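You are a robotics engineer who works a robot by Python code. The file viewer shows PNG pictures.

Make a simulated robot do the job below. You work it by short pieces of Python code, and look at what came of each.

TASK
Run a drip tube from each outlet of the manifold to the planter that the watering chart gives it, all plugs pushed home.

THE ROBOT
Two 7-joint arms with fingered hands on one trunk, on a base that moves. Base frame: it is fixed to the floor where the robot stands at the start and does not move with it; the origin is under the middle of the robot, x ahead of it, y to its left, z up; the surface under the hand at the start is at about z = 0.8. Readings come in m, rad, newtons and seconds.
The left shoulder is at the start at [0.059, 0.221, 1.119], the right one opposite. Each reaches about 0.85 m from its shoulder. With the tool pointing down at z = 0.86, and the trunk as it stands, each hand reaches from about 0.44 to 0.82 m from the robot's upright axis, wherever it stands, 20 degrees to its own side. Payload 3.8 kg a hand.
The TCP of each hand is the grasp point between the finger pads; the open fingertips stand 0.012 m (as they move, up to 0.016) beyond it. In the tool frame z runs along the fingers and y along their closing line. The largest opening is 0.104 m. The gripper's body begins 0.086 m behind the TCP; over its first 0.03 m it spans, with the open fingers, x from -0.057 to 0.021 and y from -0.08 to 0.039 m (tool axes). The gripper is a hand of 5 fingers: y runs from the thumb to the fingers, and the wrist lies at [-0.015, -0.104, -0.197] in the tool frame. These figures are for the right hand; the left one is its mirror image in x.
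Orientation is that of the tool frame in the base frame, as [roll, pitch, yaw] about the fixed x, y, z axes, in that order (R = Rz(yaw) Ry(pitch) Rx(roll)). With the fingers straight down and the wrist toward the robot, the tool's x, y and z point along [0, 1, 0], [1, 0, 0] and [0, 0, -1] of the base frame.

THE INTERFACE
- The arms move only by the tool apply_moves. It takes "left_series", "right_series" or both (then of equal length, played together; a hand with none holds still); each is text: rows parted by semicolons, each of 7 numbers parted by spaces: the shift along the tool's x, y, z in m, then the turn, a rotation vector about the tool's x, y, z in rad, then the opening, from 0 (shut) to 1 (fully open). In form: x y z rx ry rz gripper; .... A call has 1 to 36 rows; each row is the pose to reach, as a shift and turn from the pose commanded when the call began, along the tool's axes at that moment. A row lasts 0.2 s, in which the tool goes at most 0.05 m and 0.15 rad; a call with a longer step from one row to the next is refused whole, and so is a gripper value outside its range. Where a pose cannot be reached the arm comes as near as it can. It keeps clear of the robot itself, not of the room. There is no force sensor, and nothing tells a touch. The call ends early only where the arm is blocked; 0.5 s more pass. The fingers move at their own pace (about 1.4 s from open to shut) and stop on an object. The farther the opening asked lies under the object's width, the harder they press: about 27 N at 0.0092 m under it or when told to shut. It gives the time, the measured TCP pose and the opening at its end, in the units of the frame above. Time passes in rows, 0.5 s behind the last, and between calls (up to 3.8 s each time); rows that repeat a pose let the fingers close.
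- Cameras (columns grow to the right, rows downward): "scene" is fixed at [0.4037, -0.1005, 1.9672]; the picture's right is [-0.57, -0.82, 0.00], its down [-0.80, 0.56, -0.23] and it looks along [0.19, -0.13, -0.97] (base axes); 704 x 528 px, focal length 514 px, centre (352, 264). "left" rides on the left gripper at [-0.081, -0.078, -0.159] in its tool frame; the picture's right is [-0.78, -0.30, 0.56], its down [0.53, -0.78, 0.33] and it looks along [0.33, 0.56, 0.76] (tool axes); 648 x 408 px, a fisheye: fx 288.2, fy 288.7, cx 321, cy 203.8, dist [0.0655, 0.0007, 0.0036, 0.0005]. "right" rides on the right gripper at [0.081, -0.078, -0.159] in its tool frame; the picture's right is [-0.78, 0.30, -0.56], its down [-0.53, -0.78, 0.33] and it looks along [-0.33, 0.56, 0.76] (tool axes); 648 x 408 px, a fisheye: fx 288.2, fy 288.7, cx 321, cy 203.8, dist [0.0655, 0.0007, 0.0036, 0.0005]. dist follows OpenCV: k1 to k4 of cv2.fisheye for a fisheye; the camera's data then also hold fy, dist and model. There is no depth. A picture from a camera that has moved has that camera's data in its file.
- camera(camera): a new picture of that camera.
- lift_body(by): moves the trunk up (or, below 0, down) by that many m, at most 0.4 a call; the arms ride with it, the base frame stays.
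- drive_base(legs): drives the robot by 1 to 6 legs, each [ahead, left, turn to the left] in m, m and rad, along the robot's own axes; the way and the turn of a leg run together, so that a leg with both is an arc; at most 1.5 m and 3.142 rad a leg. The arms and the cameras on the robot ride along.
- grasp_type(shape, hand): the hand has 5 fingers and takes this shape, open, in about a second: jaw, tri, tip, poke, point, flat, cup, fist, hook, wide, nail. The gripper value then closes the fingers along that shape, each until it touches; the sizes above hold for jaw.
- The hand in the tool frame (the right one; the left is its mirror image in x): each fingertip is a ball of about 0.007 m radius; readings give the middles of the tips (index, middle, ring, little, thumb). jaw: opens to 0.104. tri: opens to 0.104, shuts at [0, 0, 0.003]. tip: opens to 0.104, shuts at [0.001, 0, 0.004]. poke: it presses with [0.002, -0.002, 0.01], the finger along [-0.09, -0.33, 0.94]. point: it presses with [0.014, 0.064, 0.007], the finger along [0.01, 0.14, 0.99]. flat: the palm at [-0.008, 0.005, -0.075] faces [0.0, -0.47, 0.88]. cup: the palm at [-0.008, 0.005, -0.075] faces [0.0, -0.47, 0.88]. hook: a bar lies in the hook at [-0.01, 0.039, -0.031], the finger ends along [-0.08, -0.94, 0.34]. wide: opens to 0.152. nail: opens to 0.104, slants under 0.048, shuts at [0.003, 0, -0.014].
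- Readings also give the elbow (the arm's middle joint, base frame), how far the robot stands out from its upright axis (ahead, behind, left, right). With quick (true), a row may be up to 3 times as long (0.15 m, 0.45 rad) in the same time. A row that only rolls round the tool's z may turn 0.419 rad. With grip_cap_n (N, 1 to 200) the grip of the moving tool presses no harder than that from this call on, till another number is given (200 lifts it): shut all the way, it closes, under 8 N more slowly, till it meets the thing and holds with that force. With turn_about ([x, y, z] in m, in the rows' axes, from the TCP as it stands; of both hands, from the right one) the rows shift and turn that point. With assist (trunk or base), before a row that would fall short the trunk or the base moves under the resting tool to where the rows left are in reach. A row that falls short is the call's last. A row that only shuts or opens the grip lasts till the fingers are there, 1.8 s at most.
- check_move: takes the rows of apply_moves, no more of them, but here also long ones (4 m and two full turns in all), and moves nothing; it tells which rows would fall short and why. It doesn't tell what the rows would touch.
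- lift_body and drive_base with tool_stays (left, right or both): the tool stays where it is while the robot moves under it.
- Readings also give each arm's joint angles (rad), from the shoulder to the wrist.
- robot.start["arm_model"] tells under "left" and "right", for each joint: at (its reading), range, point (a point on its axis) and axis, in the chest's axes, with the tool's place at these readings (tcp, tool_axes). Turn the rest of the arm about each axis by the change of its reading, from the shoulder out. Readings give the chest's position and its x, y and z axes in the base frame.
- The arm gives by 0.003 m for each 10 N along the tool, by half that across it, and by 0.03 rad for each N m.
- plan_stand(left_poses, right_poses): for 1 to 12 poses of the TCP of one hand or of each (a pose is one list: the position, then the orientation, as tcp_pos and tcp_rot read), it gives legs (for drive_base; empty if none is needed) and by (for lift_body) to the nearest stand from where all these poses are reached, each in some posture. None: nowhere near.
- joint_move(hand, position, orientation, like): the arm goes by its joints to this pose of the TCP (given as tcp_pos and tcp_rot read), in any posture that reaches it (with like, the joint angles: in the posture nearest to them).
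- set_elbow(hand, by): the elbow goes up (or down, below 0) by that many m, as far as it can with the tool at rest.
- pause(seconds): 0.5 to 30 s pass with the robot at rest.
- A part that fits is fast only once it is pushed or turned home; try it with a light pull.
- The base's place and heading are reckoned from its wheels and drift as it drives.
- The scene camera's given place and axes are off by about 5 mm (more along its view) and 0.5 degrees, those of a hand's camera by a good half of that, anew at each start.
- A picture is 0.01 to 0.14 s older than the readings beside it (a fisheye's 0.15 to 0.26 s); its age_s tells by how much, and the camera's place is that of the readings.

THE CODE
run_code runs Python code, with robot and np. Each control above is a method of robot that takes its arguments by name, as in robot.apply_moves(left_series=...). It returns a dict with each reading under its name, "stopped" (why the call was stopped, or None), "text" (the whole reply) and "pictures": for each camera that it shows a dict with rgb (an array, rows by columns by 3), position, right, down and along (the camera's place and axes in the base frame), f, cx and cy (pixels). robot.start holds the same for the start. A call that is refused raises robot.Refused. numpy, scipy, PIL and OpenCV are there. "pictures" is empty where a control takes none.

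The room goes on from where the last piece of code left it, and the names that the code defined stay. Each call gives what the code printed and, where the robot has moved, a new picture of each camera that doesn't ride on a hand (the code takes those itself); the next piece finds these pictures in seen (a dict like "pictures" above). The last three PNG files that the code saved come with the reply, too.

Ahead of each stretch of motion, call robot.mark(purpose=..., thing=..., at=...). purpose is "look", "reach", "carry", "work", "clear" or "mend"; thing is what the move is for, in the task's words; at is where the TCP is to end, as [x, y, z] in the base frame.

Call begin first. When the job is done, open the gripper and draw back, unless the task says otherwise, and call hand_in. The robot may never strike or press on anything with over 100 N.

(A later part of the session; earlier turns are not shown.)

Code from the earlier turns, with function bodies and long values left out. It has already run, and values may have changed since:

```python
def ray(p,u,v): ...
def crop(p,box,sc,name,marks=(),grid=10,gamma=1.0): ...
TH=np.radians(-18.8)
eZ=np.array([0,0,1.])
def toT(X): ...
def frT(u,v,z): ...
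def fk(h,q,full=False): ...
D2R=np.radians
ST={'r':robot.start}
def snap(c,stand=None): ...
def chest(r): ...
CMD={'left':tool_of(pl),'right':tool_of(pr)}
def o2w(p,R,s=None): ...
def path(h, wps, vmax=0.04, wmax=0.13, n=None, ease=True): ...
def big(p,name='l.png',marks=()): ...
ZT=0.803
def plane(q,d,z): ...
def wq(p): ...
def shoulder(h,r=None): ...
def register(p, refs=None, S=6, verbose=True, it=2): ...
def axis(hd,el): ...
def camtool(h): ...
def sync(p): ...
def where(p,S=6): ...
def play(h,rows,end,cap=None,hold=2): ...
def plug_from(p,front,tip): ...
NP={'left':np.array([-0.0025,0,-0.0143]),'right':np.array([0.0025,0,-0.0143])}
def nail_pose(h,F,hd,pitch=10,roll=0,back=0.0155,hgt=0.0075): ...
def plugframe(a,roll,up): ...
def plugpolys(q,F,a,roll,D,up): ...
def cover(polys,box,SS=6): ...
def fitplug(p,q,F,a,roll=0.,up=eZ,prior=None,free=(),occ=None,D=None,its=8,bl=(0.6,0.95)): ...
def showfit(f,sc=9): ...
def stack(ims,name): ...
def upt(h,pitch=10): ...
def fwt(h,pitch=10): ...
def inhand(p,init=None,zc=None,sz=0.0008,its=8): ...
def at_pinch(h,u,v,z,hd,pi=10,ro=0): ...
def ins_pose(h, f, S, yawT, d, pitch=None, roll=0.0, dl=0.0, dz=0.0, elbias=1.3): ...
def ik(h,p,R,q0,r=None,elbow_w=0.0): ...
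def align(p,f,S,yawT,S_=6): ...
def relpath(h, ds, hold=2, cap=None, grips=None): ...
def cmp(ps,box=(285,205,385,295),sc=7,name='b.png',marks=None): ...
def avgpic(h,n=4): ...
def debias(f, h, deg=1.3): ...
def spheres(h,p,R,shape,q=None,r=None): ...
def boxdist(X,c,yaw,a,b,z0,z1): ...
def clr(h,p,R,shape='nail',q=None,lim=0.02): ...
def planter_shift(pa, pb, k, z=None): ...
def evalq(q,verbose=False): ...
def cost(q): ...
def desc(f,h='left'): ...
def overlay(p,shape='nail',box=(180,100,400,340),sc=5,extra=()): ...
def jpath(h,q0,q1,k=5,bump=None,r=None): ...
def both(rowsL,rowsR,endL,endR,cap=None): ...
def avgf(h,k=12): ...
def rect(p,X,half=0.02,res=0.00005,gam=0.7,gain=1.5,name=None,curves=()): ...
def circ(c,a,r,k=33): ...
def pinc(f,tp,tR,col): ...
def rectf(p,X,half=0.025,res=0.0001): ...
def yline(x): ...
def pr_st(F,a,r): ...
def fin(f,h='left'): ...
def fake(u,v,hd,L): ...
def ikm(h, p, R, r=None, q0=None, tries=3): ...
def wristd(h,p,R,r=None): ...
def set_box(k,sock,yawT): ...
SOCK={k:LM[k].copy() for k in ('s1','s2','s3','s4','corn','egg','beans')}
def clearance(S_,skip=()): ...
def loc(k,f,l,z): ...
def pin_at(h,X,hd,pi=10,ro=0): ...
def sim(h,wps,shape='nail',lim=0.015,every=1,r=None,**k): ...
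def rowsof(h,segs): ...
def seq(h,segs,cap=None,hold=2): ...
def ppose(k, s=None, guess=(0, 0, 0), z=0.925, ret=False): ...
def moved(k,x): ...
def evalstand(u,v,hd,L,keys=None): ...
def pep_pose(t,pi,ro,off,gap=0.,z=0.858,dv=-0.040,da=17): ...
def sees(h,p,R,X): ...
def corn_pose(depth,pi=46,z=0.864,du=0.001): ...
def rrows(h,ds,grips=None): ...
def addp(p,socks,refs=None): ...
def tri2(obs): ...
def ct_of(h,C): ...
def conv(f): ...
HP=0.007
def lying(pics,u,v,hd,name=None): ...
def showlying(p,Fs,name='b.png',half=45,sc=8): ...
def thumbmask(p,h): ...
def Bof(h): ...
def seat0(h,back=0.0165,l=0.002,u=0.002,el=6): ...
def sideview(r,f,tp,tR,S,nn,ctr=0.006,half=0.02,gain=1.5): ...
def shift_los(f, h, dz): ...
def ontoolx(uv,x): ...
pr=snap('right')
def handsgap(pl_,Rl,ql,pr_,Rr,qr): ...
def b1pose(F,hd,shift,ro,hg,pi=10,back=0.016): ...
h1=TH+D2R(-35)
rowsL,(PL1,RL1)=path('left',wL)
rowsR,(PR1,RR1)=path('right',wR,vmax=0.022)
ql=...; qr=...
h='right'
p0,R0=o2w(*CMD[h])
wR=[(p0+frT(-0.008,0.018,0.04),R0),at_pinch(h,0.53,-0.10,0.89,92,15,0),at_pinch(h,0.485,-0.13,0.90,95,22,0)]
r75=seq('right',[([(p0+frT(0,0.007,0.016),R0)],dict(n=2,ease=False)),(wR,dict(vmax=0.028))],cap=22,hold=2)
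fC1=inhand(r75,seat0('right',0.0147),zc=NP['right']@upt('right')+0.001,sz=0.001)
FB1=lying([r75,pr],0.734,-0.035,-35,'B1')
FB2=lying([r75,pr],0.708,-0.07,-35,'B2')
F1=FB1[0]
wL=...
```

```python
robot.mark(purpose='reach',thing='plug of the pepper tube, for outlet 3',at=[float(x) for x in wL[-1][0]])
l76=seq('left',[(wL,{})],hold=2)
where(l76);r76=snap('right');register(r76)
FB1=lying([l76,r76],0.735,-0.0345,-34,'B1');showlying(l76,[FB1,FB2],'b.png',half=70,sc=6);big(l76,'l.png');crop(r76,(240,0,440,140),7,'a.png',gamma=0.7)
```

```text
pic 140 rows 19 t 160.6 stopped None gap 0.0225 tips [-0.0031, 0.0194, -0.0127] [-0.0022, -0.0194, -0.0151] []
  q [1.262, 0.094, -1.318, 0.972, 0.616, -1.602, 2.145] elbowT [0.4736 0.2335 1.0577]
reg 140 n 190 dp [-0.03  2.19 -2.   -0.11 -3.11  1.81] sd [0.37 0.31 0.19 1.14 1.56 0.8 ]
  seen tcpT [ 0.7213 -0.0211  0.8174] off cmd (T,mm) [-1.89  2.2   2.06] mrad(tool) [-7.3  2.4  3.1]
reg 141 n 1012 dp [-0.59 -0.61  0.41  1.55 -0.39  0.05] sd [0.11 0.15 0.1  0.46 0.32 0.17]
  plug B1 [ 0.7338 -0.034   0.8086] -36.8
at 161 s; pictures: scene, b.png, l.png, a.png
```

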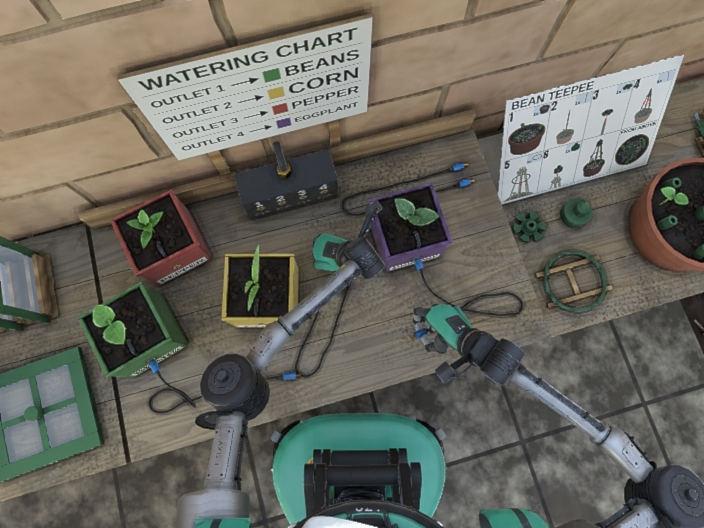

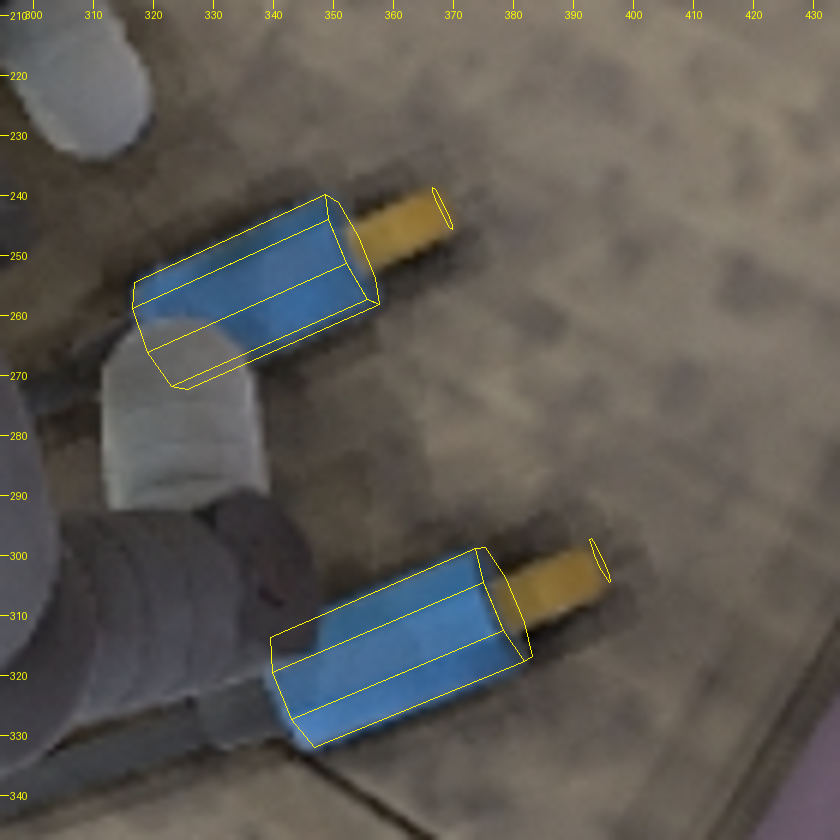

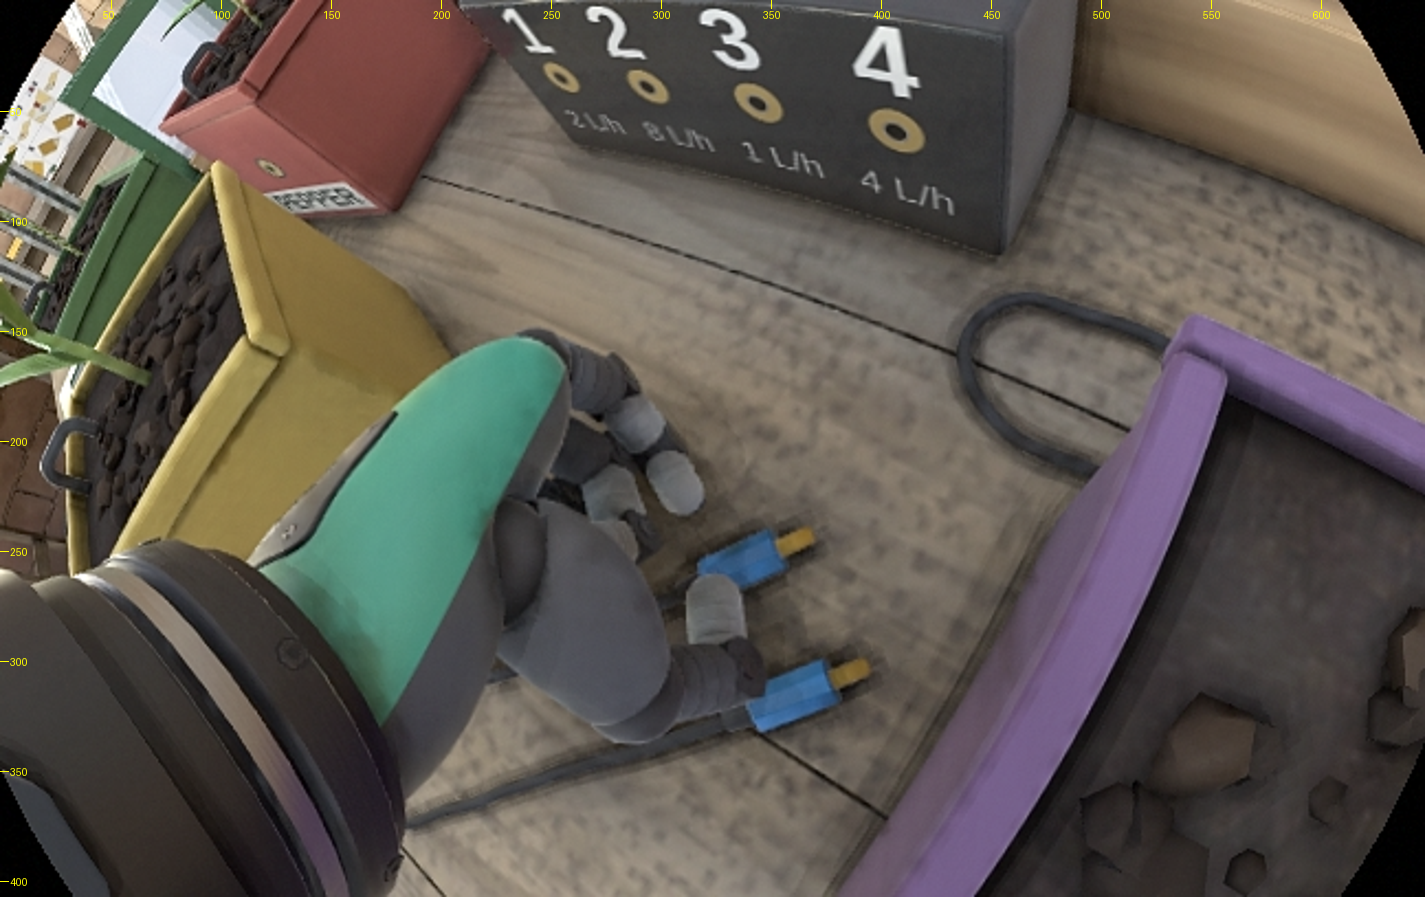

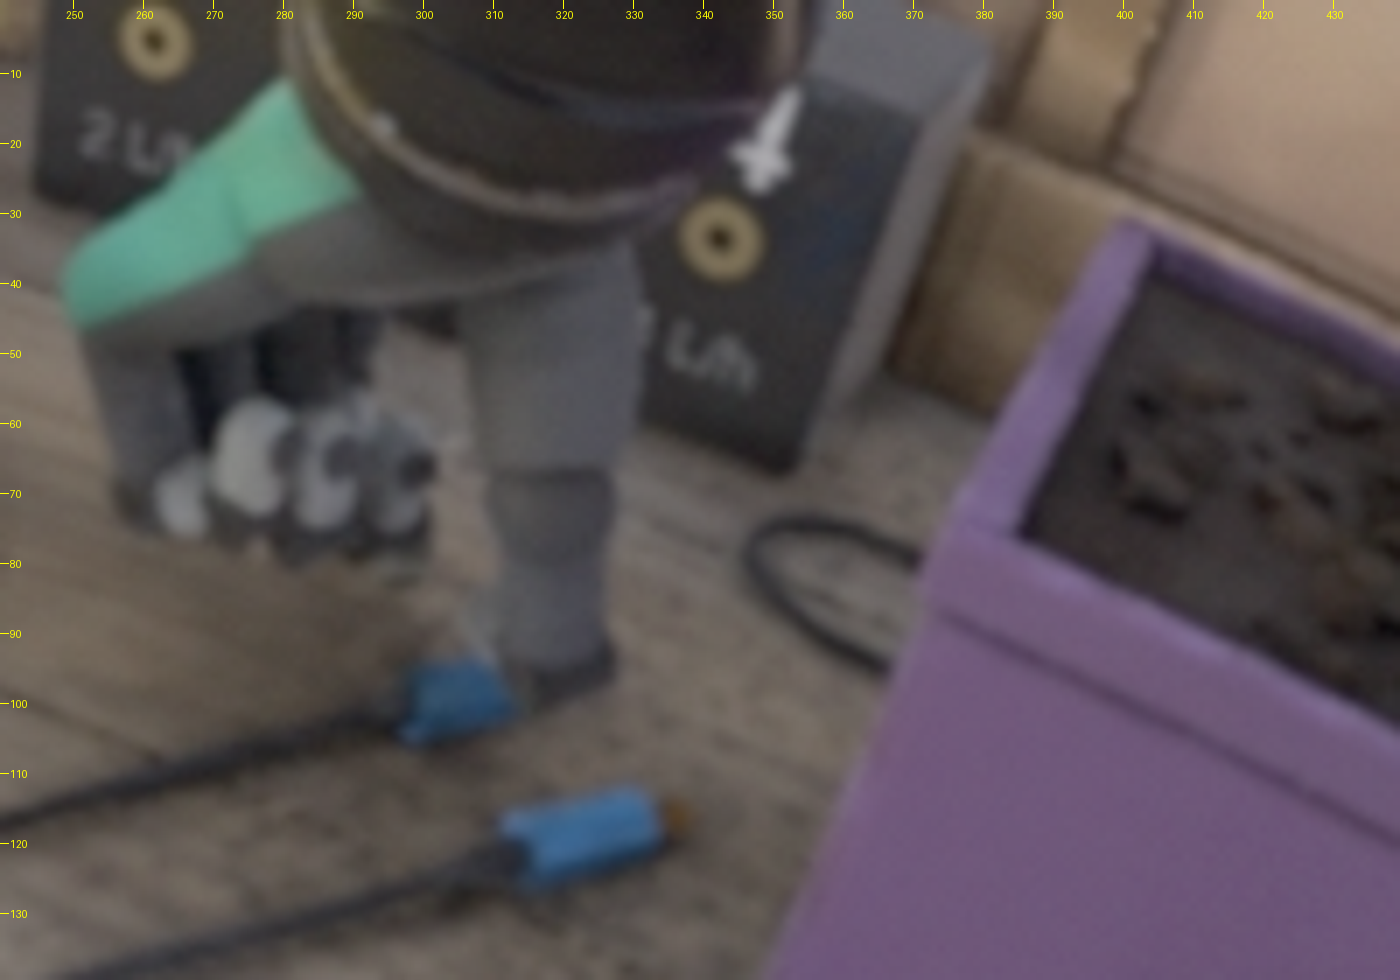

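```python
sync(l76);F1=FB1[0];h1=TH+D2R(-35.5)
ws=[b1pose(F1,h1,0.004,10,0.018),b1pose(F1,h1,0.005,10,0.010),b1pose(F1,h1,0.014,7.5,0.0093),b1pose(F1,h1,0.024,4,0.0082),b1pose(F1,h1,0.031,1.5,0.0075),b1pose(F1,h1,0.035,0.5,0.0072)]
for w in ws: print(clr('left',*w,'nail',None,0.012))
robot.mark(purpose='reach',thing='plug of the pepper tube, for outlet 3',at=[float(x) for x in ws[-1][0]])
l77=seq('left',[([w],dict(n=1,ease=False)) for w in ws],hold=2)
where(l77)
FB1n=lying([l77],*toT(F1+np.cross(eZ,axis(h1,0))*0.03)[:2],-32,'B1');FB2=lying([l77],0.7084,-0.0697,-35,'B2');showlying(l77,[FB1n,FB2],'b.png',half=80,sc=6)
```

```text
{'table': (5.3, 0)}
{'egg_plant': (10.8, 20), 'table': (-2.7, 0)}
{'egg_plant': (10.8, 20), 'table': (-2.5, 0)}
{'egg_plant': (9.3, 20), 'table': (-2.4, 0)}
{'egg_plant': (8.6, 20), 'table': (-2.2, 0)}
{'egg_plant': (9.5, 20), 'table': (-2.2, 0)}
pic 142 rows 8 t 162.7 stopped None gap 0.0228 tips [-0.0019, 0.0185, -0.013] [-0.0022, -0.0194, -0.0151] []
  q [1.248, 0.054, -1.393, 0.866, 0.51, -1.569, 2.142] elbowT [0.4666 0.2224 1.0522]
reg 142 n 147 dp [-0.92  0.49  0.69  0.32 -0.3   1.38] sd [0.36 0.28 0.21 1.14 1.62 1.03]
  seen tcpT [0.7404 0.0039 0.7937] off cmd (T,mm) [-0.64  0.25 -0.56] mrad(tool) [ 5.3  1.8 -1.5]
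  plug B1 [ 0.7521 -0.0066  0.8086] -26.4
  plug B2 [ 0.707  -0.0693  0.8086] -36.4
at 163 s; pictures: scene, b.png
```

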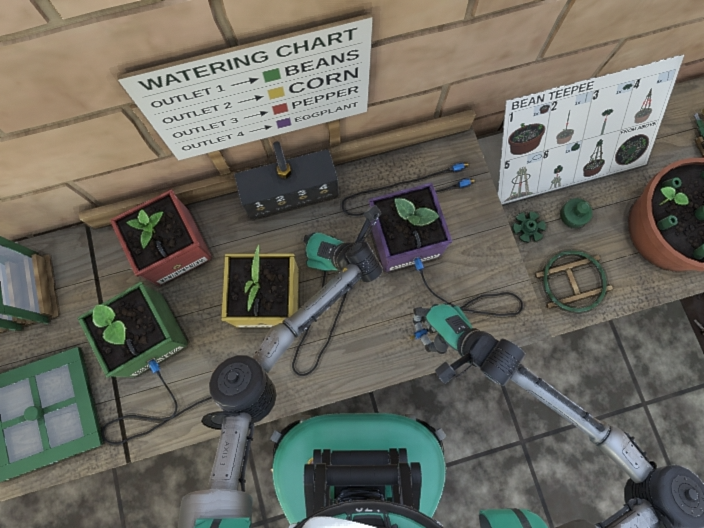

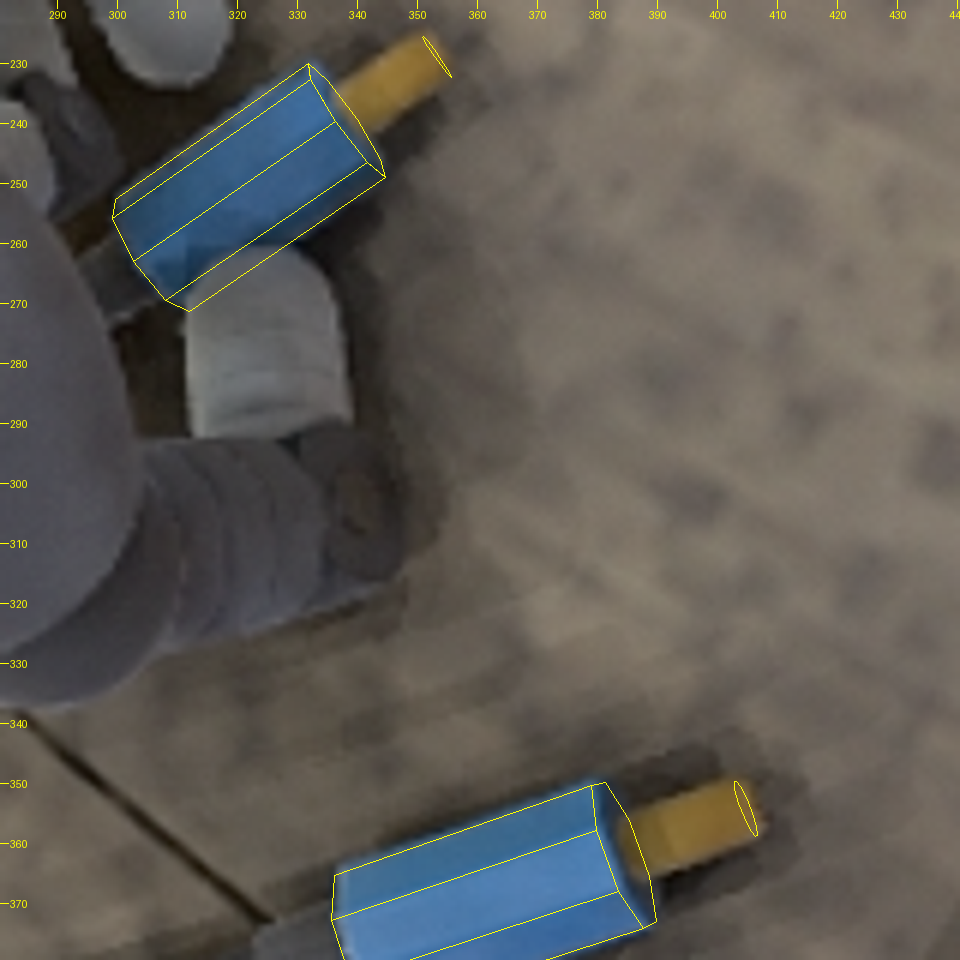

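```python
s=snap('scene');crop(s,(70,300,360,480),5,'s.png',gamma=0.8);r77=snap('right');big(r77,'r.png')
```

```text
at 163 s; pictures: s.png, r.png
```

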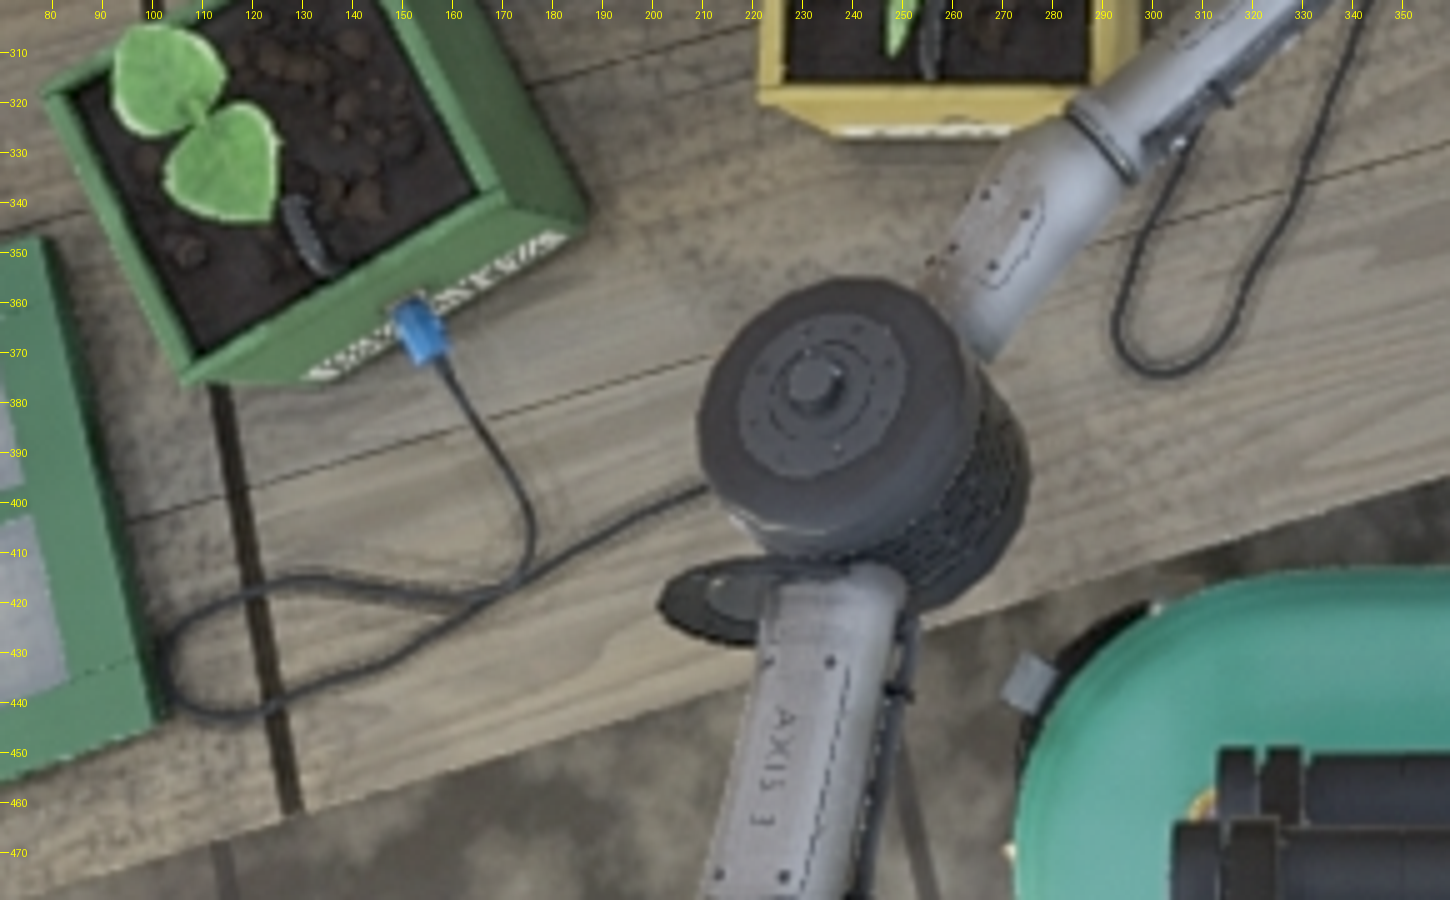

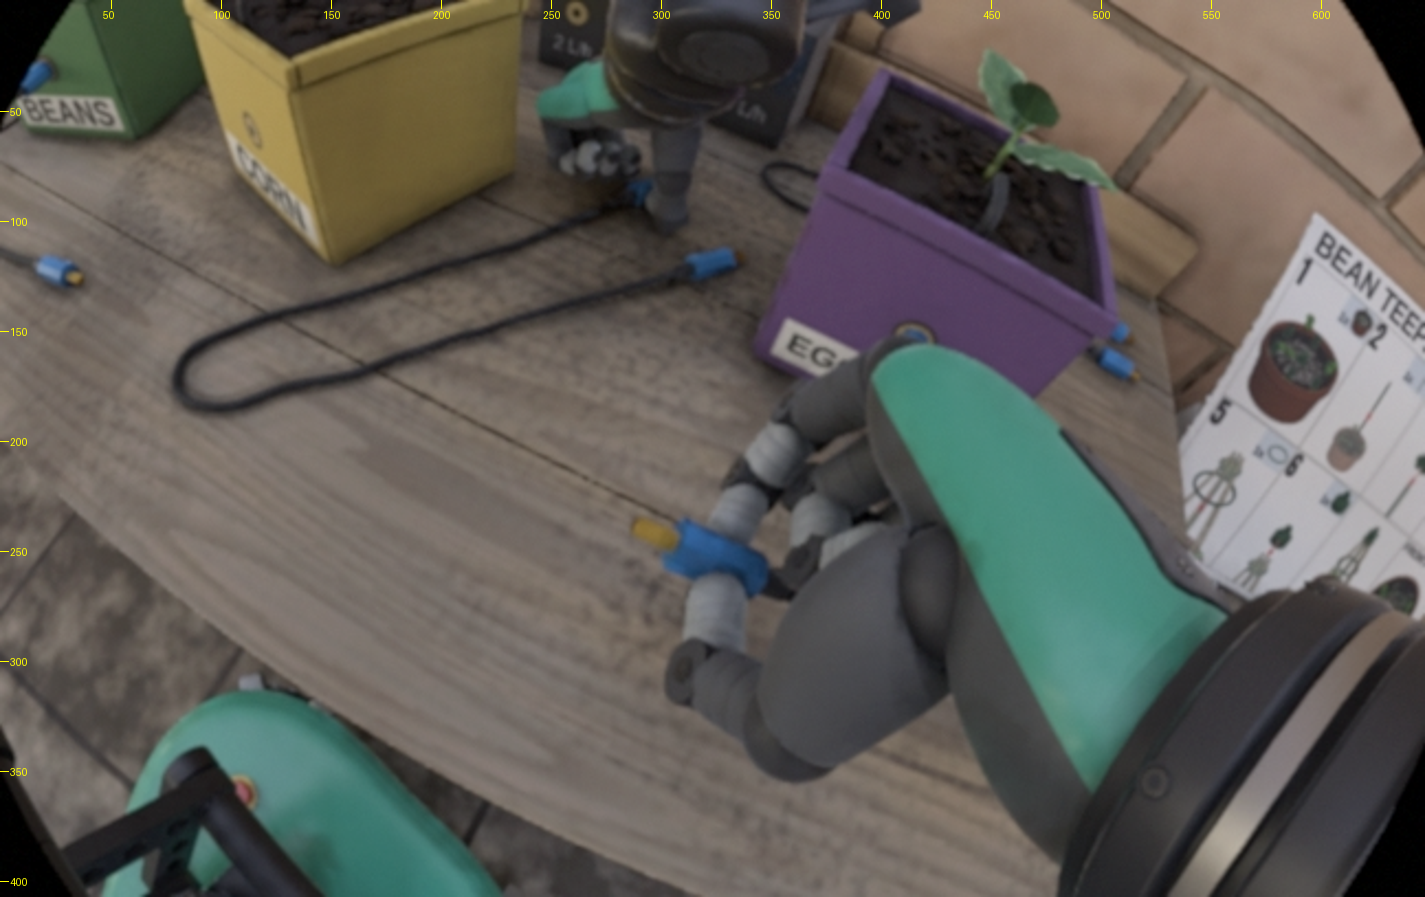

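```python
sync(l77);F,hd=FB1n
w0=nail_pose('left',F,hd-D2R(3),10,0,0.0158,0.0078);w1=nail_pose('left',F,hd,10,0,0.0158,0.0058)
print(clr('left',*w1,'nail',None,0.015))
robot.mark(purpose='reach',thing='plug of the pepper tube, for outlet 3',at=[float(x) for x in w1[0]])
l78=seq('left',[([w0],dict(n=1,ease=False)),([w1],dict(n=1,ease=False)),([w1],dict(n=1,ease=False)),0.0],cap=5,hold=2)
where(l78);fB1=inhand(l78,seat0('left',0.0158,el=0),zc=NP['left']@upt('left')+0.001,sz=0.001);showfit(fB1).save('a.png')
```

```text
{'egg': (11.4, 19), 'egg_plant': (5.2, 20), 'table': (-3.6, 3)}
pic 145 rows 6 t 164.6 stopped None gap 0.012 tips [-0.0028, 0.0111, -0.0146] [-0.0021, -0.0142, -0.0162] []
  q [1.279, -0.068, -1.426, 0.67, 0.559, -1.597, 2.243] elbowT [0.4605 0.1886 1.0638]
reg 145 n 126 dp [-1.02  0.39 -0.89  0.78 -0.52  0.72] sd [0.37 0.31 0.3  1.32 1.68 1.26]
  seen tcpT [0.7378 0.0005 0.7932] off cmd (T,mm) [-0.21  0.06  0.31] mrad(tool) [-0.2 -2.6  2. ]
  inhand 145: pinch->axis(l,u) [-1.4  1.2] back 16.7 yaw -1.1 el -0.5 roll 2 tip(f,l,u) [28.2 -2.   1. ] cost 0.208
at 165 s; pictures: scene, a.png
```

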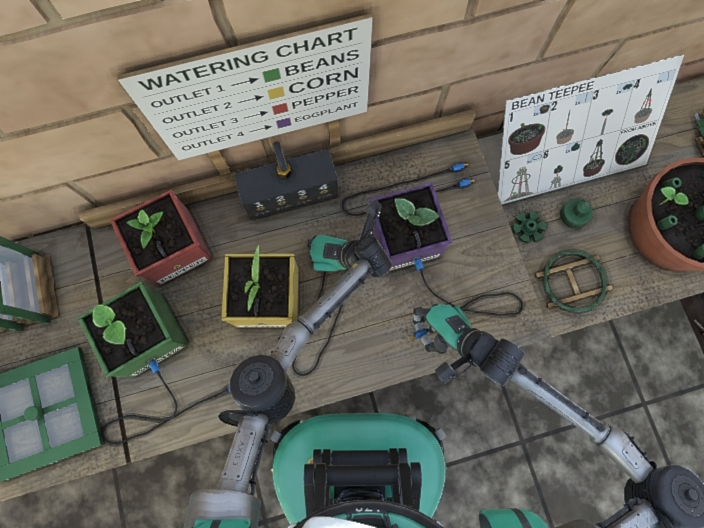

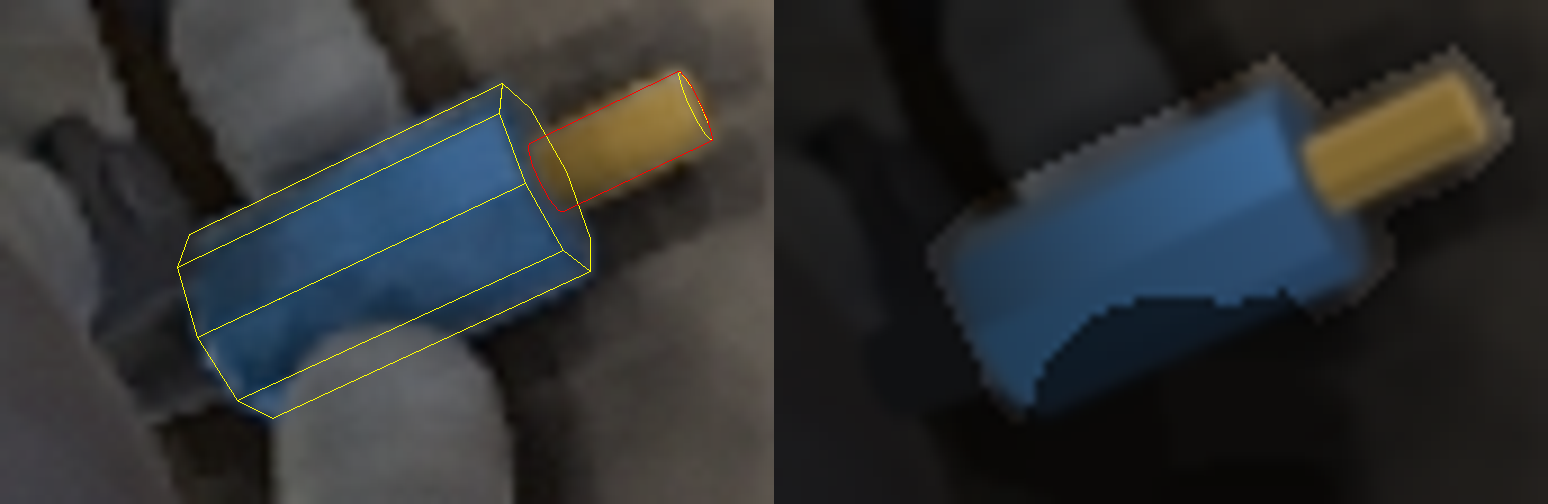

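```python
h='left';sync(l78);p0,R0=o2w(*CMD[h])
wD=[(p0+frT(-0.012,0.008,0.05),R0),at_pinch(h,0.66,0.02,0.95,-40,12,8),at_pinch(h,0.56,0.08,1.04,-65,20,18),at_pinch(h,0.525,0.22,1.07,-90,30,20),at_pinch(h,0.51,0.41,1.07,-100,40,12)]
sim(h,[(p0+frT(0,0,0.016),R0)]+wD,shape='nail0',lim=0.02)
```

```text
rows 20 every row is in reach
0 [0.736 0.002 0.836] [ 1.3   0.01 -1.41  0.83  0.57 -1.69  2.26] 0.0 {'egg_plant': (15.9, 20)}
1 [0.724 0.009 0.862] [ 1.32  0.1  -1.39  1.03  0.59 -1.79  2.28] 0.0 {}
2 [0.708 0.013 0.889] [ 1.33  0.2  -1.36  1.23  0.62 -1.84  2.27] 0.0 {'corn': (18.0, 9)}
3 [0.689 0.015 0.915] [ 1.34  0.29 -1.32  1.41  0.66 -1.89  2.26] 0.0 {'corn': (17.1, 2)}
4 [0.669 0.018 0.94 ] [ 1.34  0.36 -1.28  1.57  0.71 -1.92  2.24] 0.0 {}
5 [0.647 0.024 0.964] [ 1.34  0.44 -1.23  1.73  0.76 -1.94  2.22] 0.0 {}
6 [0.621 0.034 0.989] [ 1.33  0.52 -1.18  1.89  0.83 -1.94  2.19] 0.0 {}
7 [0.594 0.049 1.012] [ 1.32  0.62 -1.1   2.05  0.91 -1.94  2.16] 0.0 {}
8 [0.571 0.066 1.03 ] [ 1.29  0.72 -1.02  2.17  1.   -1.9   2.1 ] 0.0 {}
9 [0.556 0.086 1.043] [ 1.26  0.84 -0.93  2.27  1.09 -1.83  2.02] 0.0 {}
10 [0.545 0.114 1.053] [ 1.2   1.   -0.83  2.35  1.2  -1.73  1.91] 0.0 {}
11 [0.536 0.149 1.062] [ 1.14  1.22 -0.73  2.41  1.35 -1.56  1.75] 0.0 {}
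12 [0.529 0.186 1.068] [ 1.11  1.5  -0.7   2.43  1.55 -1.32  1.54] 0.0 {}
13 [0.525 0.222 1.07 ] [ 1.15  1.74 -0.78  2.42  1.76 -1.13  1.26] 0.0 {}
14 [0.521 0.254 1.07 ] [ 1.21  1.91 -0.9   2.42  1.89 -1.02  1.04] 0.0 {}
15 [0.517 0.287 1.07 ] [ 1.28  2.04 -1.02  2.39  2.02 -0.97  0.82] 0.0 {}
16 [0.514 0.319 1.07 ] [ 1.35  2.12 -1.12  2.35  2.12 -0.97  0.62] 0.0 {}
17 [0.512 0.35  1.07 ] [ 1.41  2.18 -1.21  2.29  2.2  -1.    0.44] 0.0 {}
18 [0.51  0.381 1.07 ] [ 1.46  2.22 -1.28  2.21  2.27 -1.05  0.29] 0.0 {}
19 [0.51 0.41 1.07] [ 1.5   2.23 -1.34  2.13  2.33 -1.1   0.16] 0.0 {}
at 165 s; pictures: scene
```

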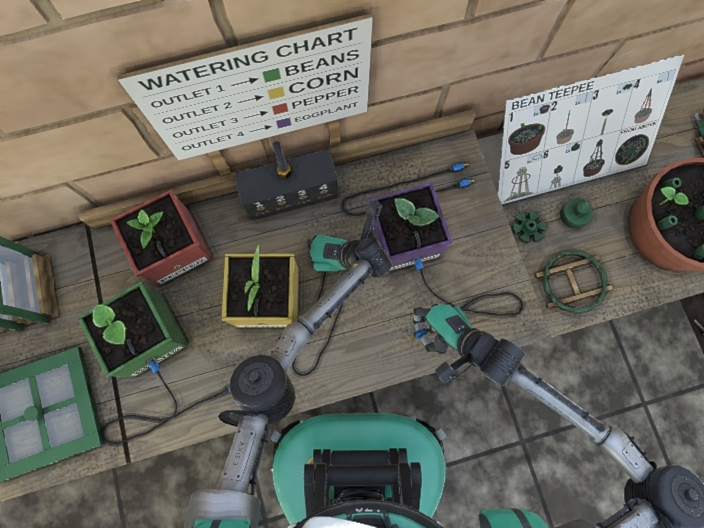

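```python
wD=[(p0+frT(-0.014,0.009,0.048),R0),at_pinch(h,0.655,0.025,0.945,-42,13,10),at_pinch(h,0.56,0.085,1.035,-67,21,19),at_pinch(h,0.52,0.29,1.07,-95,34,17)]
robot.mark(purpose='work',thing='pepper tube: draw its far plug clear of the eggplant planter',at=[float(x) for x in wD[-1][0]])
l79=seq(h,[([(p0+frT(0,0,0.016),R0)],dict(n=2,ease=False)),(wD,{})],cap=22,hold=2)
r79=snap('right');big(r79,'r.png');big(l79,'l.png')
f=inhand(l79,fB1,zc=NP['left']@upt('left')+0.002,sz=0.001)
```

```text
pic 146 rows 20 t 169.1 stopped None gap 0.0087 tips [-0.0026, 0.0099, -0.0147] [-0.0043, -0.0131, -0.0156] []
  q [1.248, 2.039, -1.014, 2.37, 2.044, -0.946, 0.77] elbowT [0.1933 0.5911 1.2361]
  inhand 146: pinch->axis(l,u) [-0.4  0.7] back 18.5 yaw -8.1 el 7.1 roll -1 tip(f,l,u) [29.3 -4.6  4.4] cost 0.414
at 169 s; pictures: scene, r.png, l.png
```

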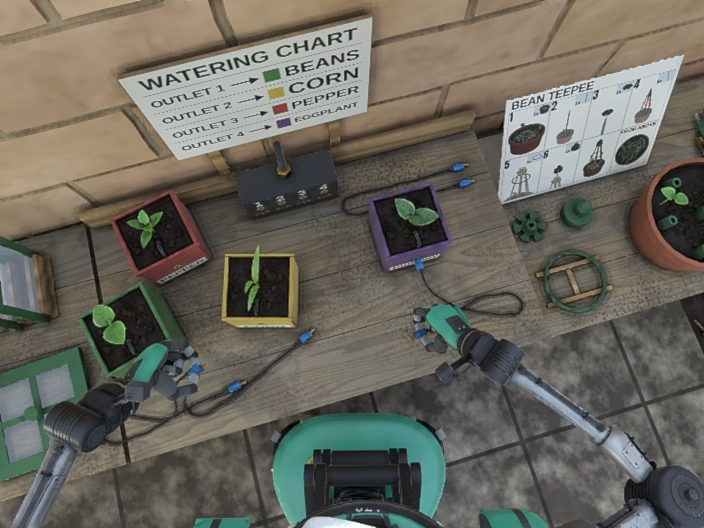

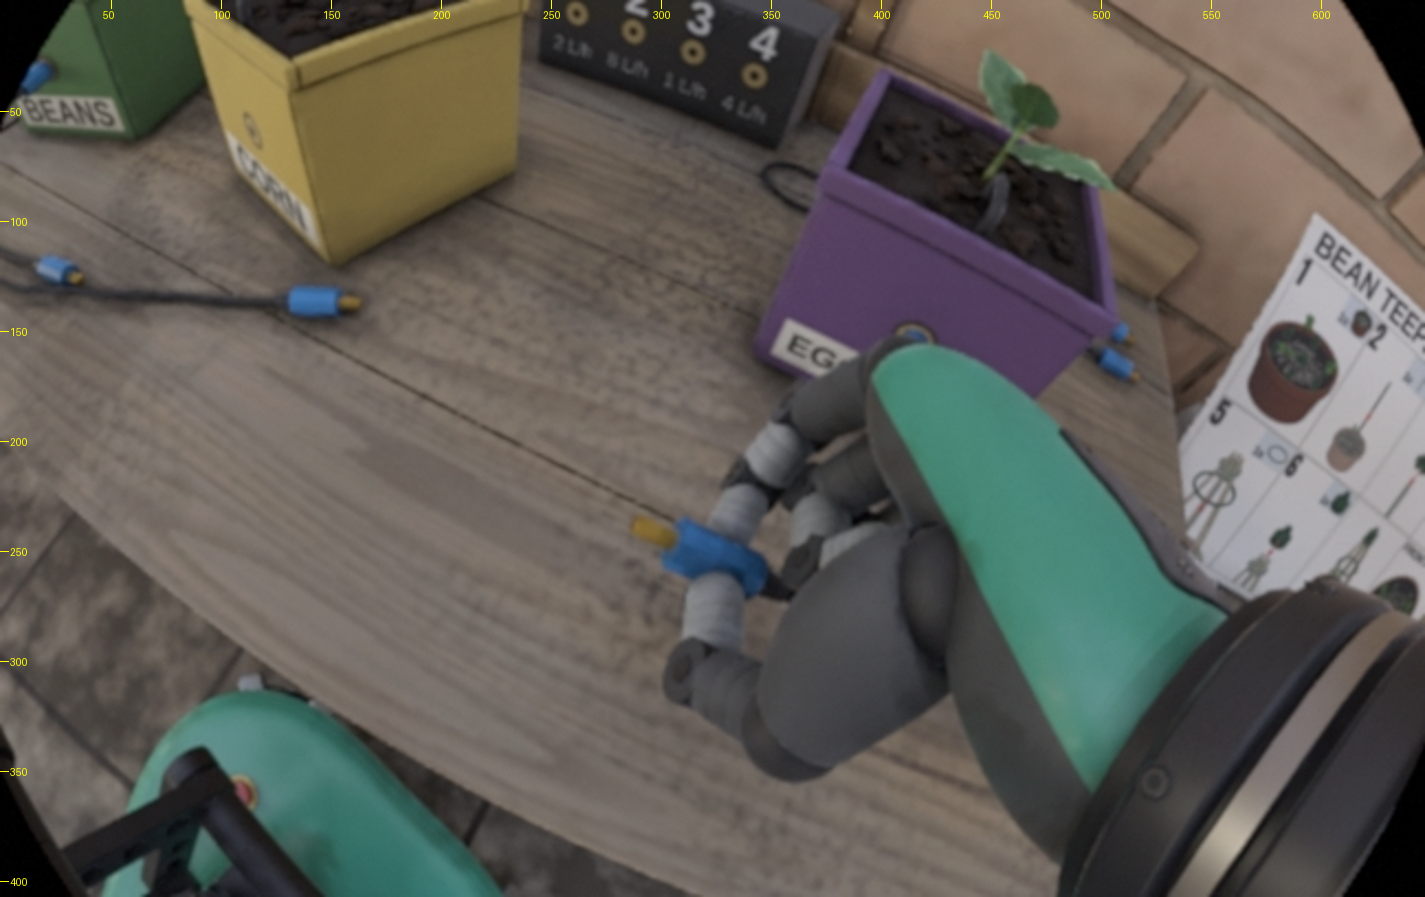

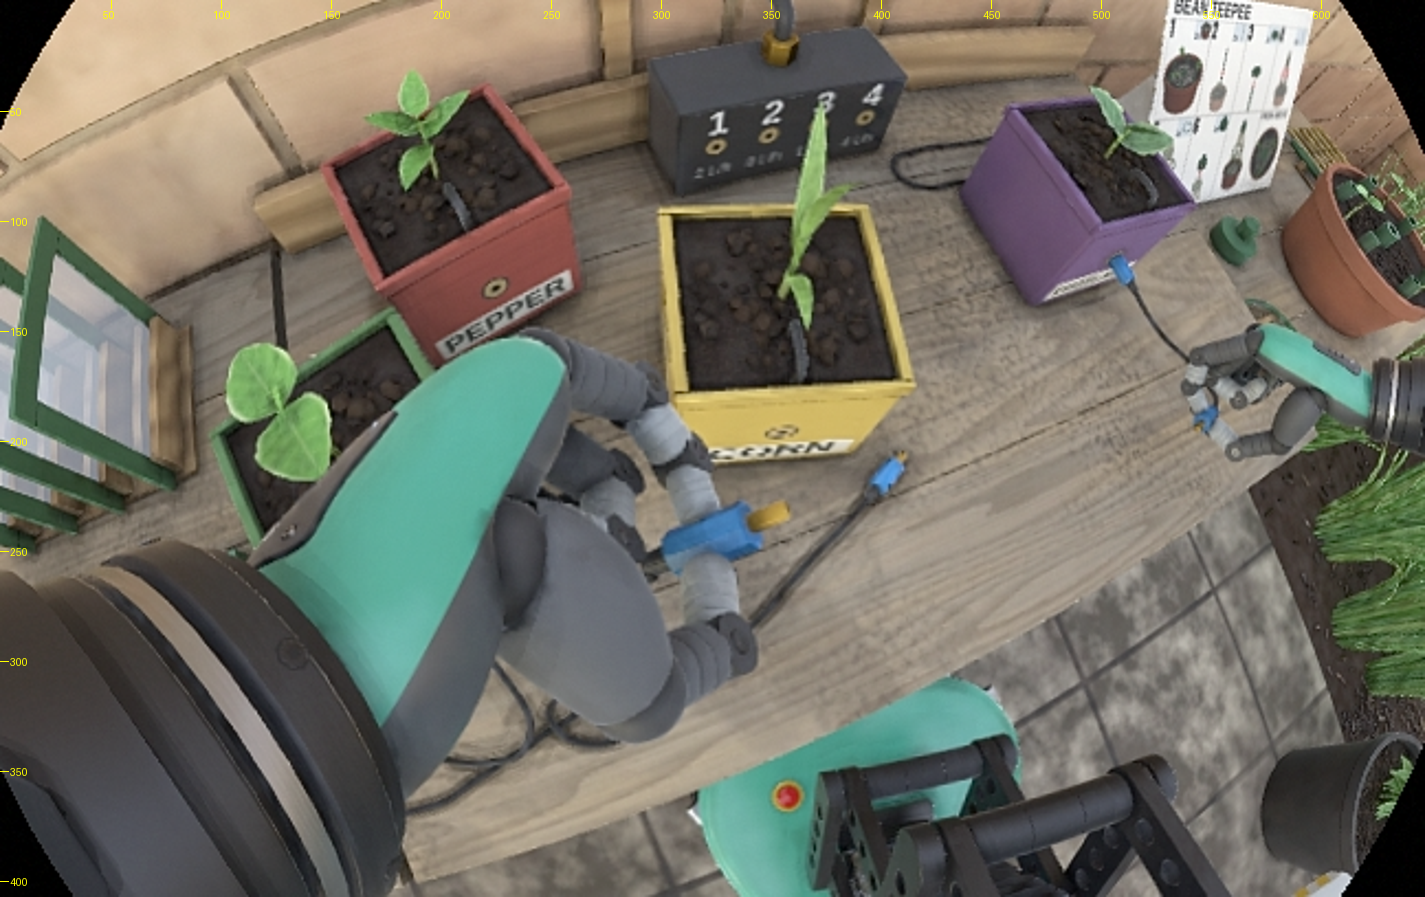

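```python
where(l79);register(r79)
X=plane(wq(r79),np.array([[154.,137.]]),ZT+HP) if 0 else None
def onplane(p,u,v,z=None):
    o,d=ray(wq(p),u,v);z=ZT+HP if z is None else z;return o+d*(z-o[2])/d[2]
print(toT(onplane(r79,154,137)),toT(onplane(r79,131,136)),toT(onplane(r79,33,125)),toT(onplane(r79,18,120)))
a=toT(onplane(r79,154,137));FB2=lying([r79,l79],a[0],a[1],-57,'B2')
a=toT(onplane(r79,33,125));FA2=lying([r79],a[0],a[1],-85,'A2')
showfit(f).save('a.png');s=snap('scene');crop(s,(70,280,360,460),5,'s.png',gamma=0.8)
for sk in (0,-8,8):
  for ro in (0,-6):
    p,R=nail_pose('left',FB2[0],FB2[1]+D2R(sk),10,ro,0.016,0.006);print(sk,ro,clr('left',p,R,'nail',None,0.02))
```

```text
reg 146 n 874 dp [1.4  0.02 0.81 1.51 0.97 1.26] sd [0.23 0.35 0.23 0.61 0.47 0.25]
  seen tcpT [0.5156 0.2831 1.054 ] off cmd (T,mm) [-0.04 -1.37 -3.31] mrad(tool) [ 0.3 -9.1  0.4]
reg 147 n 1142 dp [-1.12 -0.66 -0.1   2.22  0.01 -0.22] sd [0.1  0.12 0.09 0.34 0.29 0.17]
[0.5613 0.0953 0.8086] [0.5485 0.1214 0.8086] [0.4948 0.2672 0.8086] [0.4885 0.302  0.8086]
  plug B2 [0.5606 0.0956 0.8086] -63.5
  plug A2 [0.493  0.2693 0.8086] -83.4
0 0 {'corn': (-21.0, 2), 'table': (-3.4, 3)}
0 -6 {'corn': (-18.9, 2), 'table': (-5.5, 3)}
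-8 0 {'corn': (-21.3, 2), 'table': (-3.4, 3)}
-8 -6 {'corn': (-19.8, 2), 'table': (-5.5, 3)}
8 0 {'corn': (-14.4, 2), 'table': (-3.4, 3)}
8 -6 {'corn': (-12.7, 2), 'table': (-5.5, 3)}
at 170 s; pictures: a.png, s.png
```

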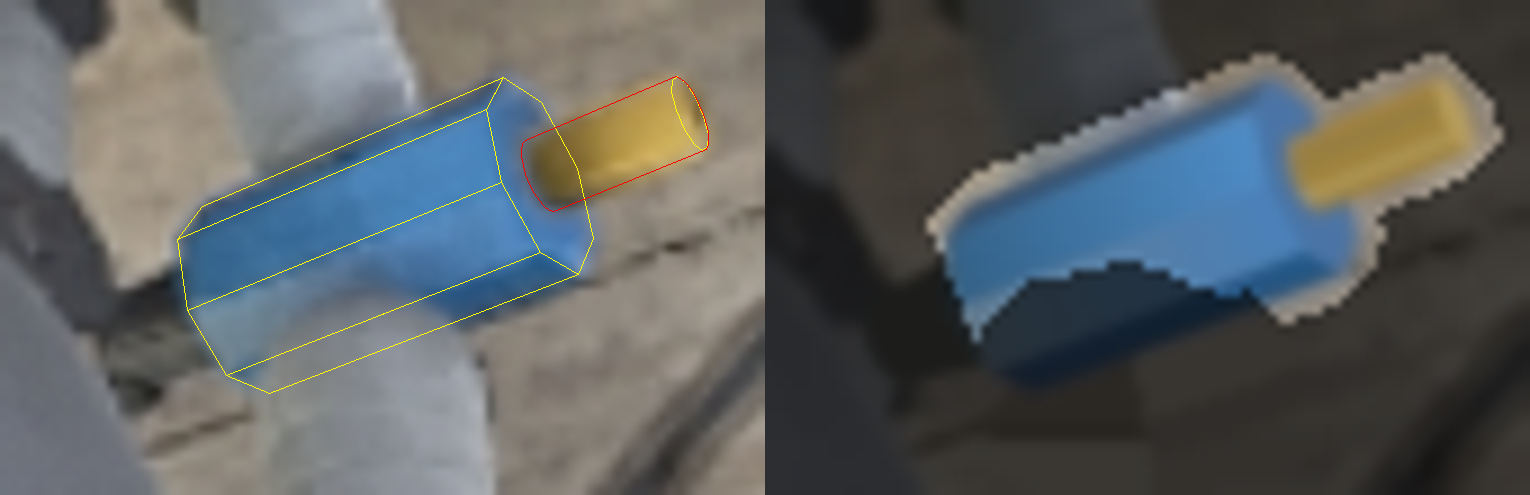

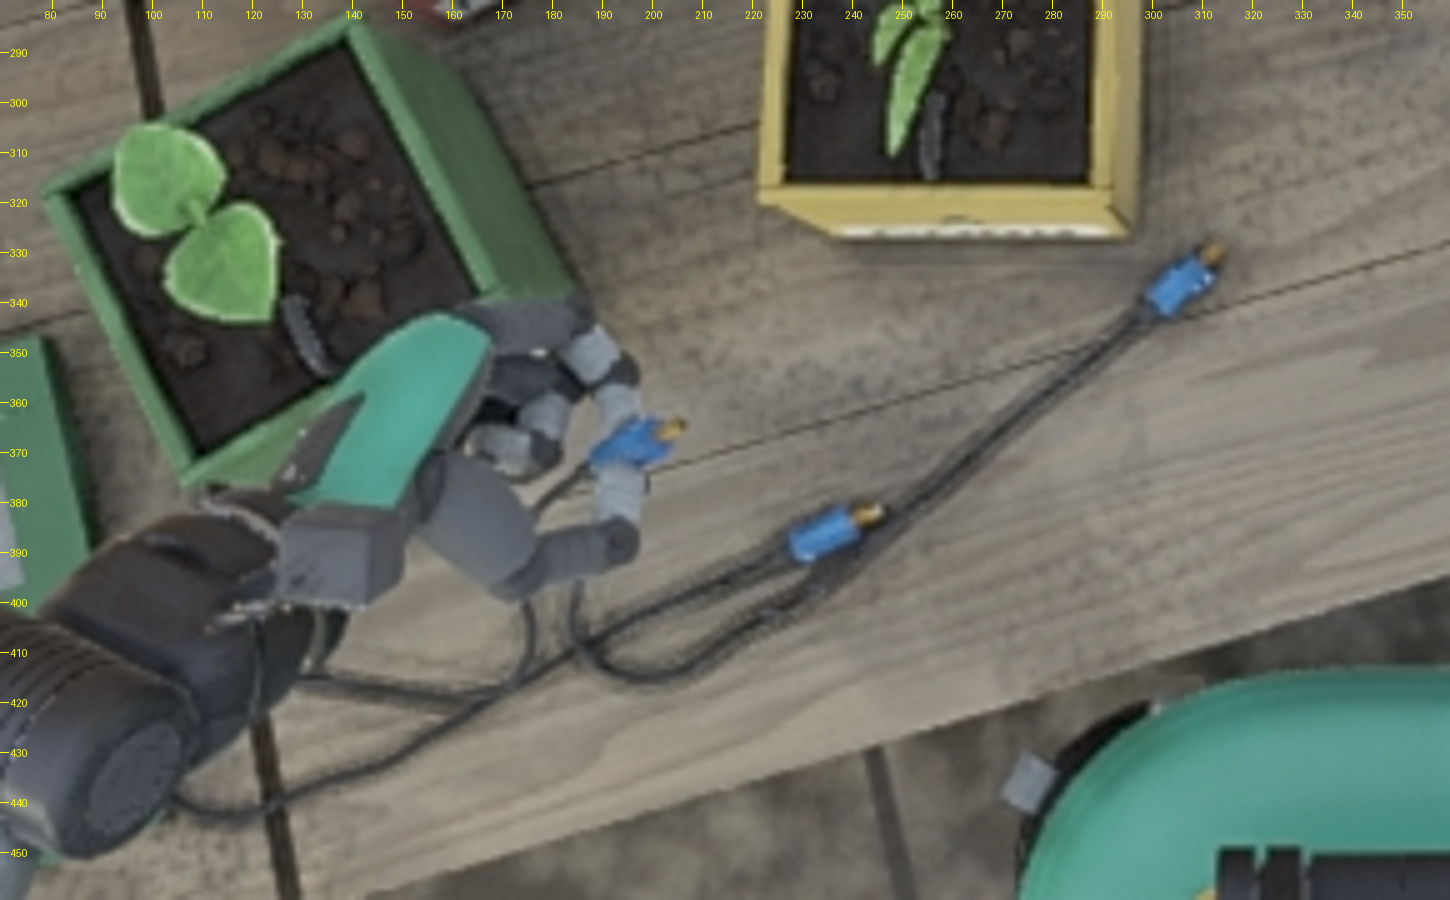

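```python
sync(l79)
def elbow_of(h,q,r=None):
    c,Rc=chest(r or ST['r']);c,Rc=o2w(c,Rc);ps=fk(h,q,True)[2]@Rc.T+c;return toT(ps[3]),toT(ps[5])
qR=np.array(ST['r']['right_joint angles'])
for st in [(0.15,0.0,20),(0.15,0.05,15),(0.17,0.05,10),(0.17,0.08,5),(0.17,0.1,0),(0.16,0.1,10)]:
    r=fake(*st,0.05);o=[]
    for ro in (10,20):
        p,R=ins_pose('right',fC1,SOCK['s4'],0,-0.012,roll=ro,elbias=0.6);sc,q,j=ikm('right',p,R,r=r,tries=3);o.append(f"ro{ro} {sc:.2f}/{j} {np.round(q,2)} el {np.round(elbow_of('right',q,r)[0],2)} wd {wristd('right',p,R,r):.3f}")
    print(st,np.round(shoulder('right',r),2),np.round(shoulder('left',r),2),*o,sep='\n    ')
for ro in (0,10,20,30):
    p,R=ins_pose('right',fC1,SOCK['s4'],0,-0.0115,roll=ro,elbias=0.6);print(ro,clr('right',p,R,'nail0',None,0.02),toT(p+R@camtool('right')['position']))
```

```text
(0.15, 0.0, 20)
    [ 0.27 -0.19  1.17]
    [0.12 0.22 1.17]
    ro10 0.46/6 [ 1.63  0.26 -1.97  0.69  1.45 -1.54  2.51] el [ 0.55 -0.14  1.14] wd 0.603
    ro20 0.47/7 [ 1.59  0.42 -1.78  0.86  1.39 -1.49  2.53] el [ 0.56 -0.19  1.14] wd 0.588
(0.15, 0.05, 15)
    [ 0.25 -0.15  1.17]
    [0.14 0.28 1.17]
    ro10 0.48/6 [ 1.62  0.25 -1.94  0.68  1.41 -1.52  2.44] el [ 0.54 -0.12  1.14] wd 0.604
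    ro20 0.54/6 [ 1.59  0.4  -1.78  0.83  1.38 -1.46  2.44] el [ 0.54 -0.16  1.14] wd 0.591
(0.17, 0.05, 10)
    [ 0.25 -0.16  1.17]
    [0.18 0.28 1.17]
    ro10 0.47/6 [ 1.61  0.14 -1.93  0.67  1.4  -1.53  2.44] el [ 0.54 -0.12  1.14] wd 0.605
    ro20 0.54/6 [ 1.59  0.29 -1.79  0.83  1.38 -1.47  2.45] el [ 0.54 -0.17  1.14] wd 0.592
(0.17, 0.08, 5)
    [ 0.23 -0.14  1.17]
    [0.2  0.3  1.17]
    ro10 0.44/2 [ 1.55  0.04 -1.82  0.52  1.27 -1.53  2.32] el [ 0.52 -0.09  1.12] wd 0.614
    ro20 0.55/6 [ 1.56  0.19 -1.74  0.7   1.34 -1.46  2.35] el [ 0.52 -0.14  1.13] wd 0.603
(0.17, 0.1, 0)
    [ 0.21 -0.12  1.17]
    [0.21 0.32 1.17]
    ro10 -0.82/4 [ 1.39 -0.21 -0.65  0.22  0.08 -1.54  2.06] el [ 0.49 -0.04  1.11] wd 0.628
    ro20 0.41/2 [ 1.51  0.02 -1.59  0.46  1.2  -1.46  2.19] el [ 0.5  -0.1   1.12] wd 0.617
(0.16, 0.1, 10)
    [ 0.24 -0.11  1.17]
    [0.17 0.33 1.17]
    ro10 0.50/6 [ 1.62  0.27 -1.92  0.75  1.36 -1.51  2.4 ] el [ 0.53 -0.11  1.14] wd 0.598
    ro20 0.56/6 [ 1.58  0.4  -1.76  0.86  1.35 -1.45  2.39] el [ 0.53 -0.15  1.14] wd 0.588
0 {'manifold': (2.4, 5), 'wall': (11.9, 20)} [0.9034 0.0478 1.0042]
10 {'manifold': (2.4, 5), 'wall': (11.9, 20)} [0.9034 0.0211 1.0138]
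20 {'manifold': (2.5, 5), 'wall': (11.9, 20)} [ 0.9034 -0.0069  1.0186]
30 {'manifold': (3.7, 5), 'wall': (11.9, 20)} [ 0.9034 -0.0352  1.0185]
at 170 s; pictures: none, as the robot has not moved
```

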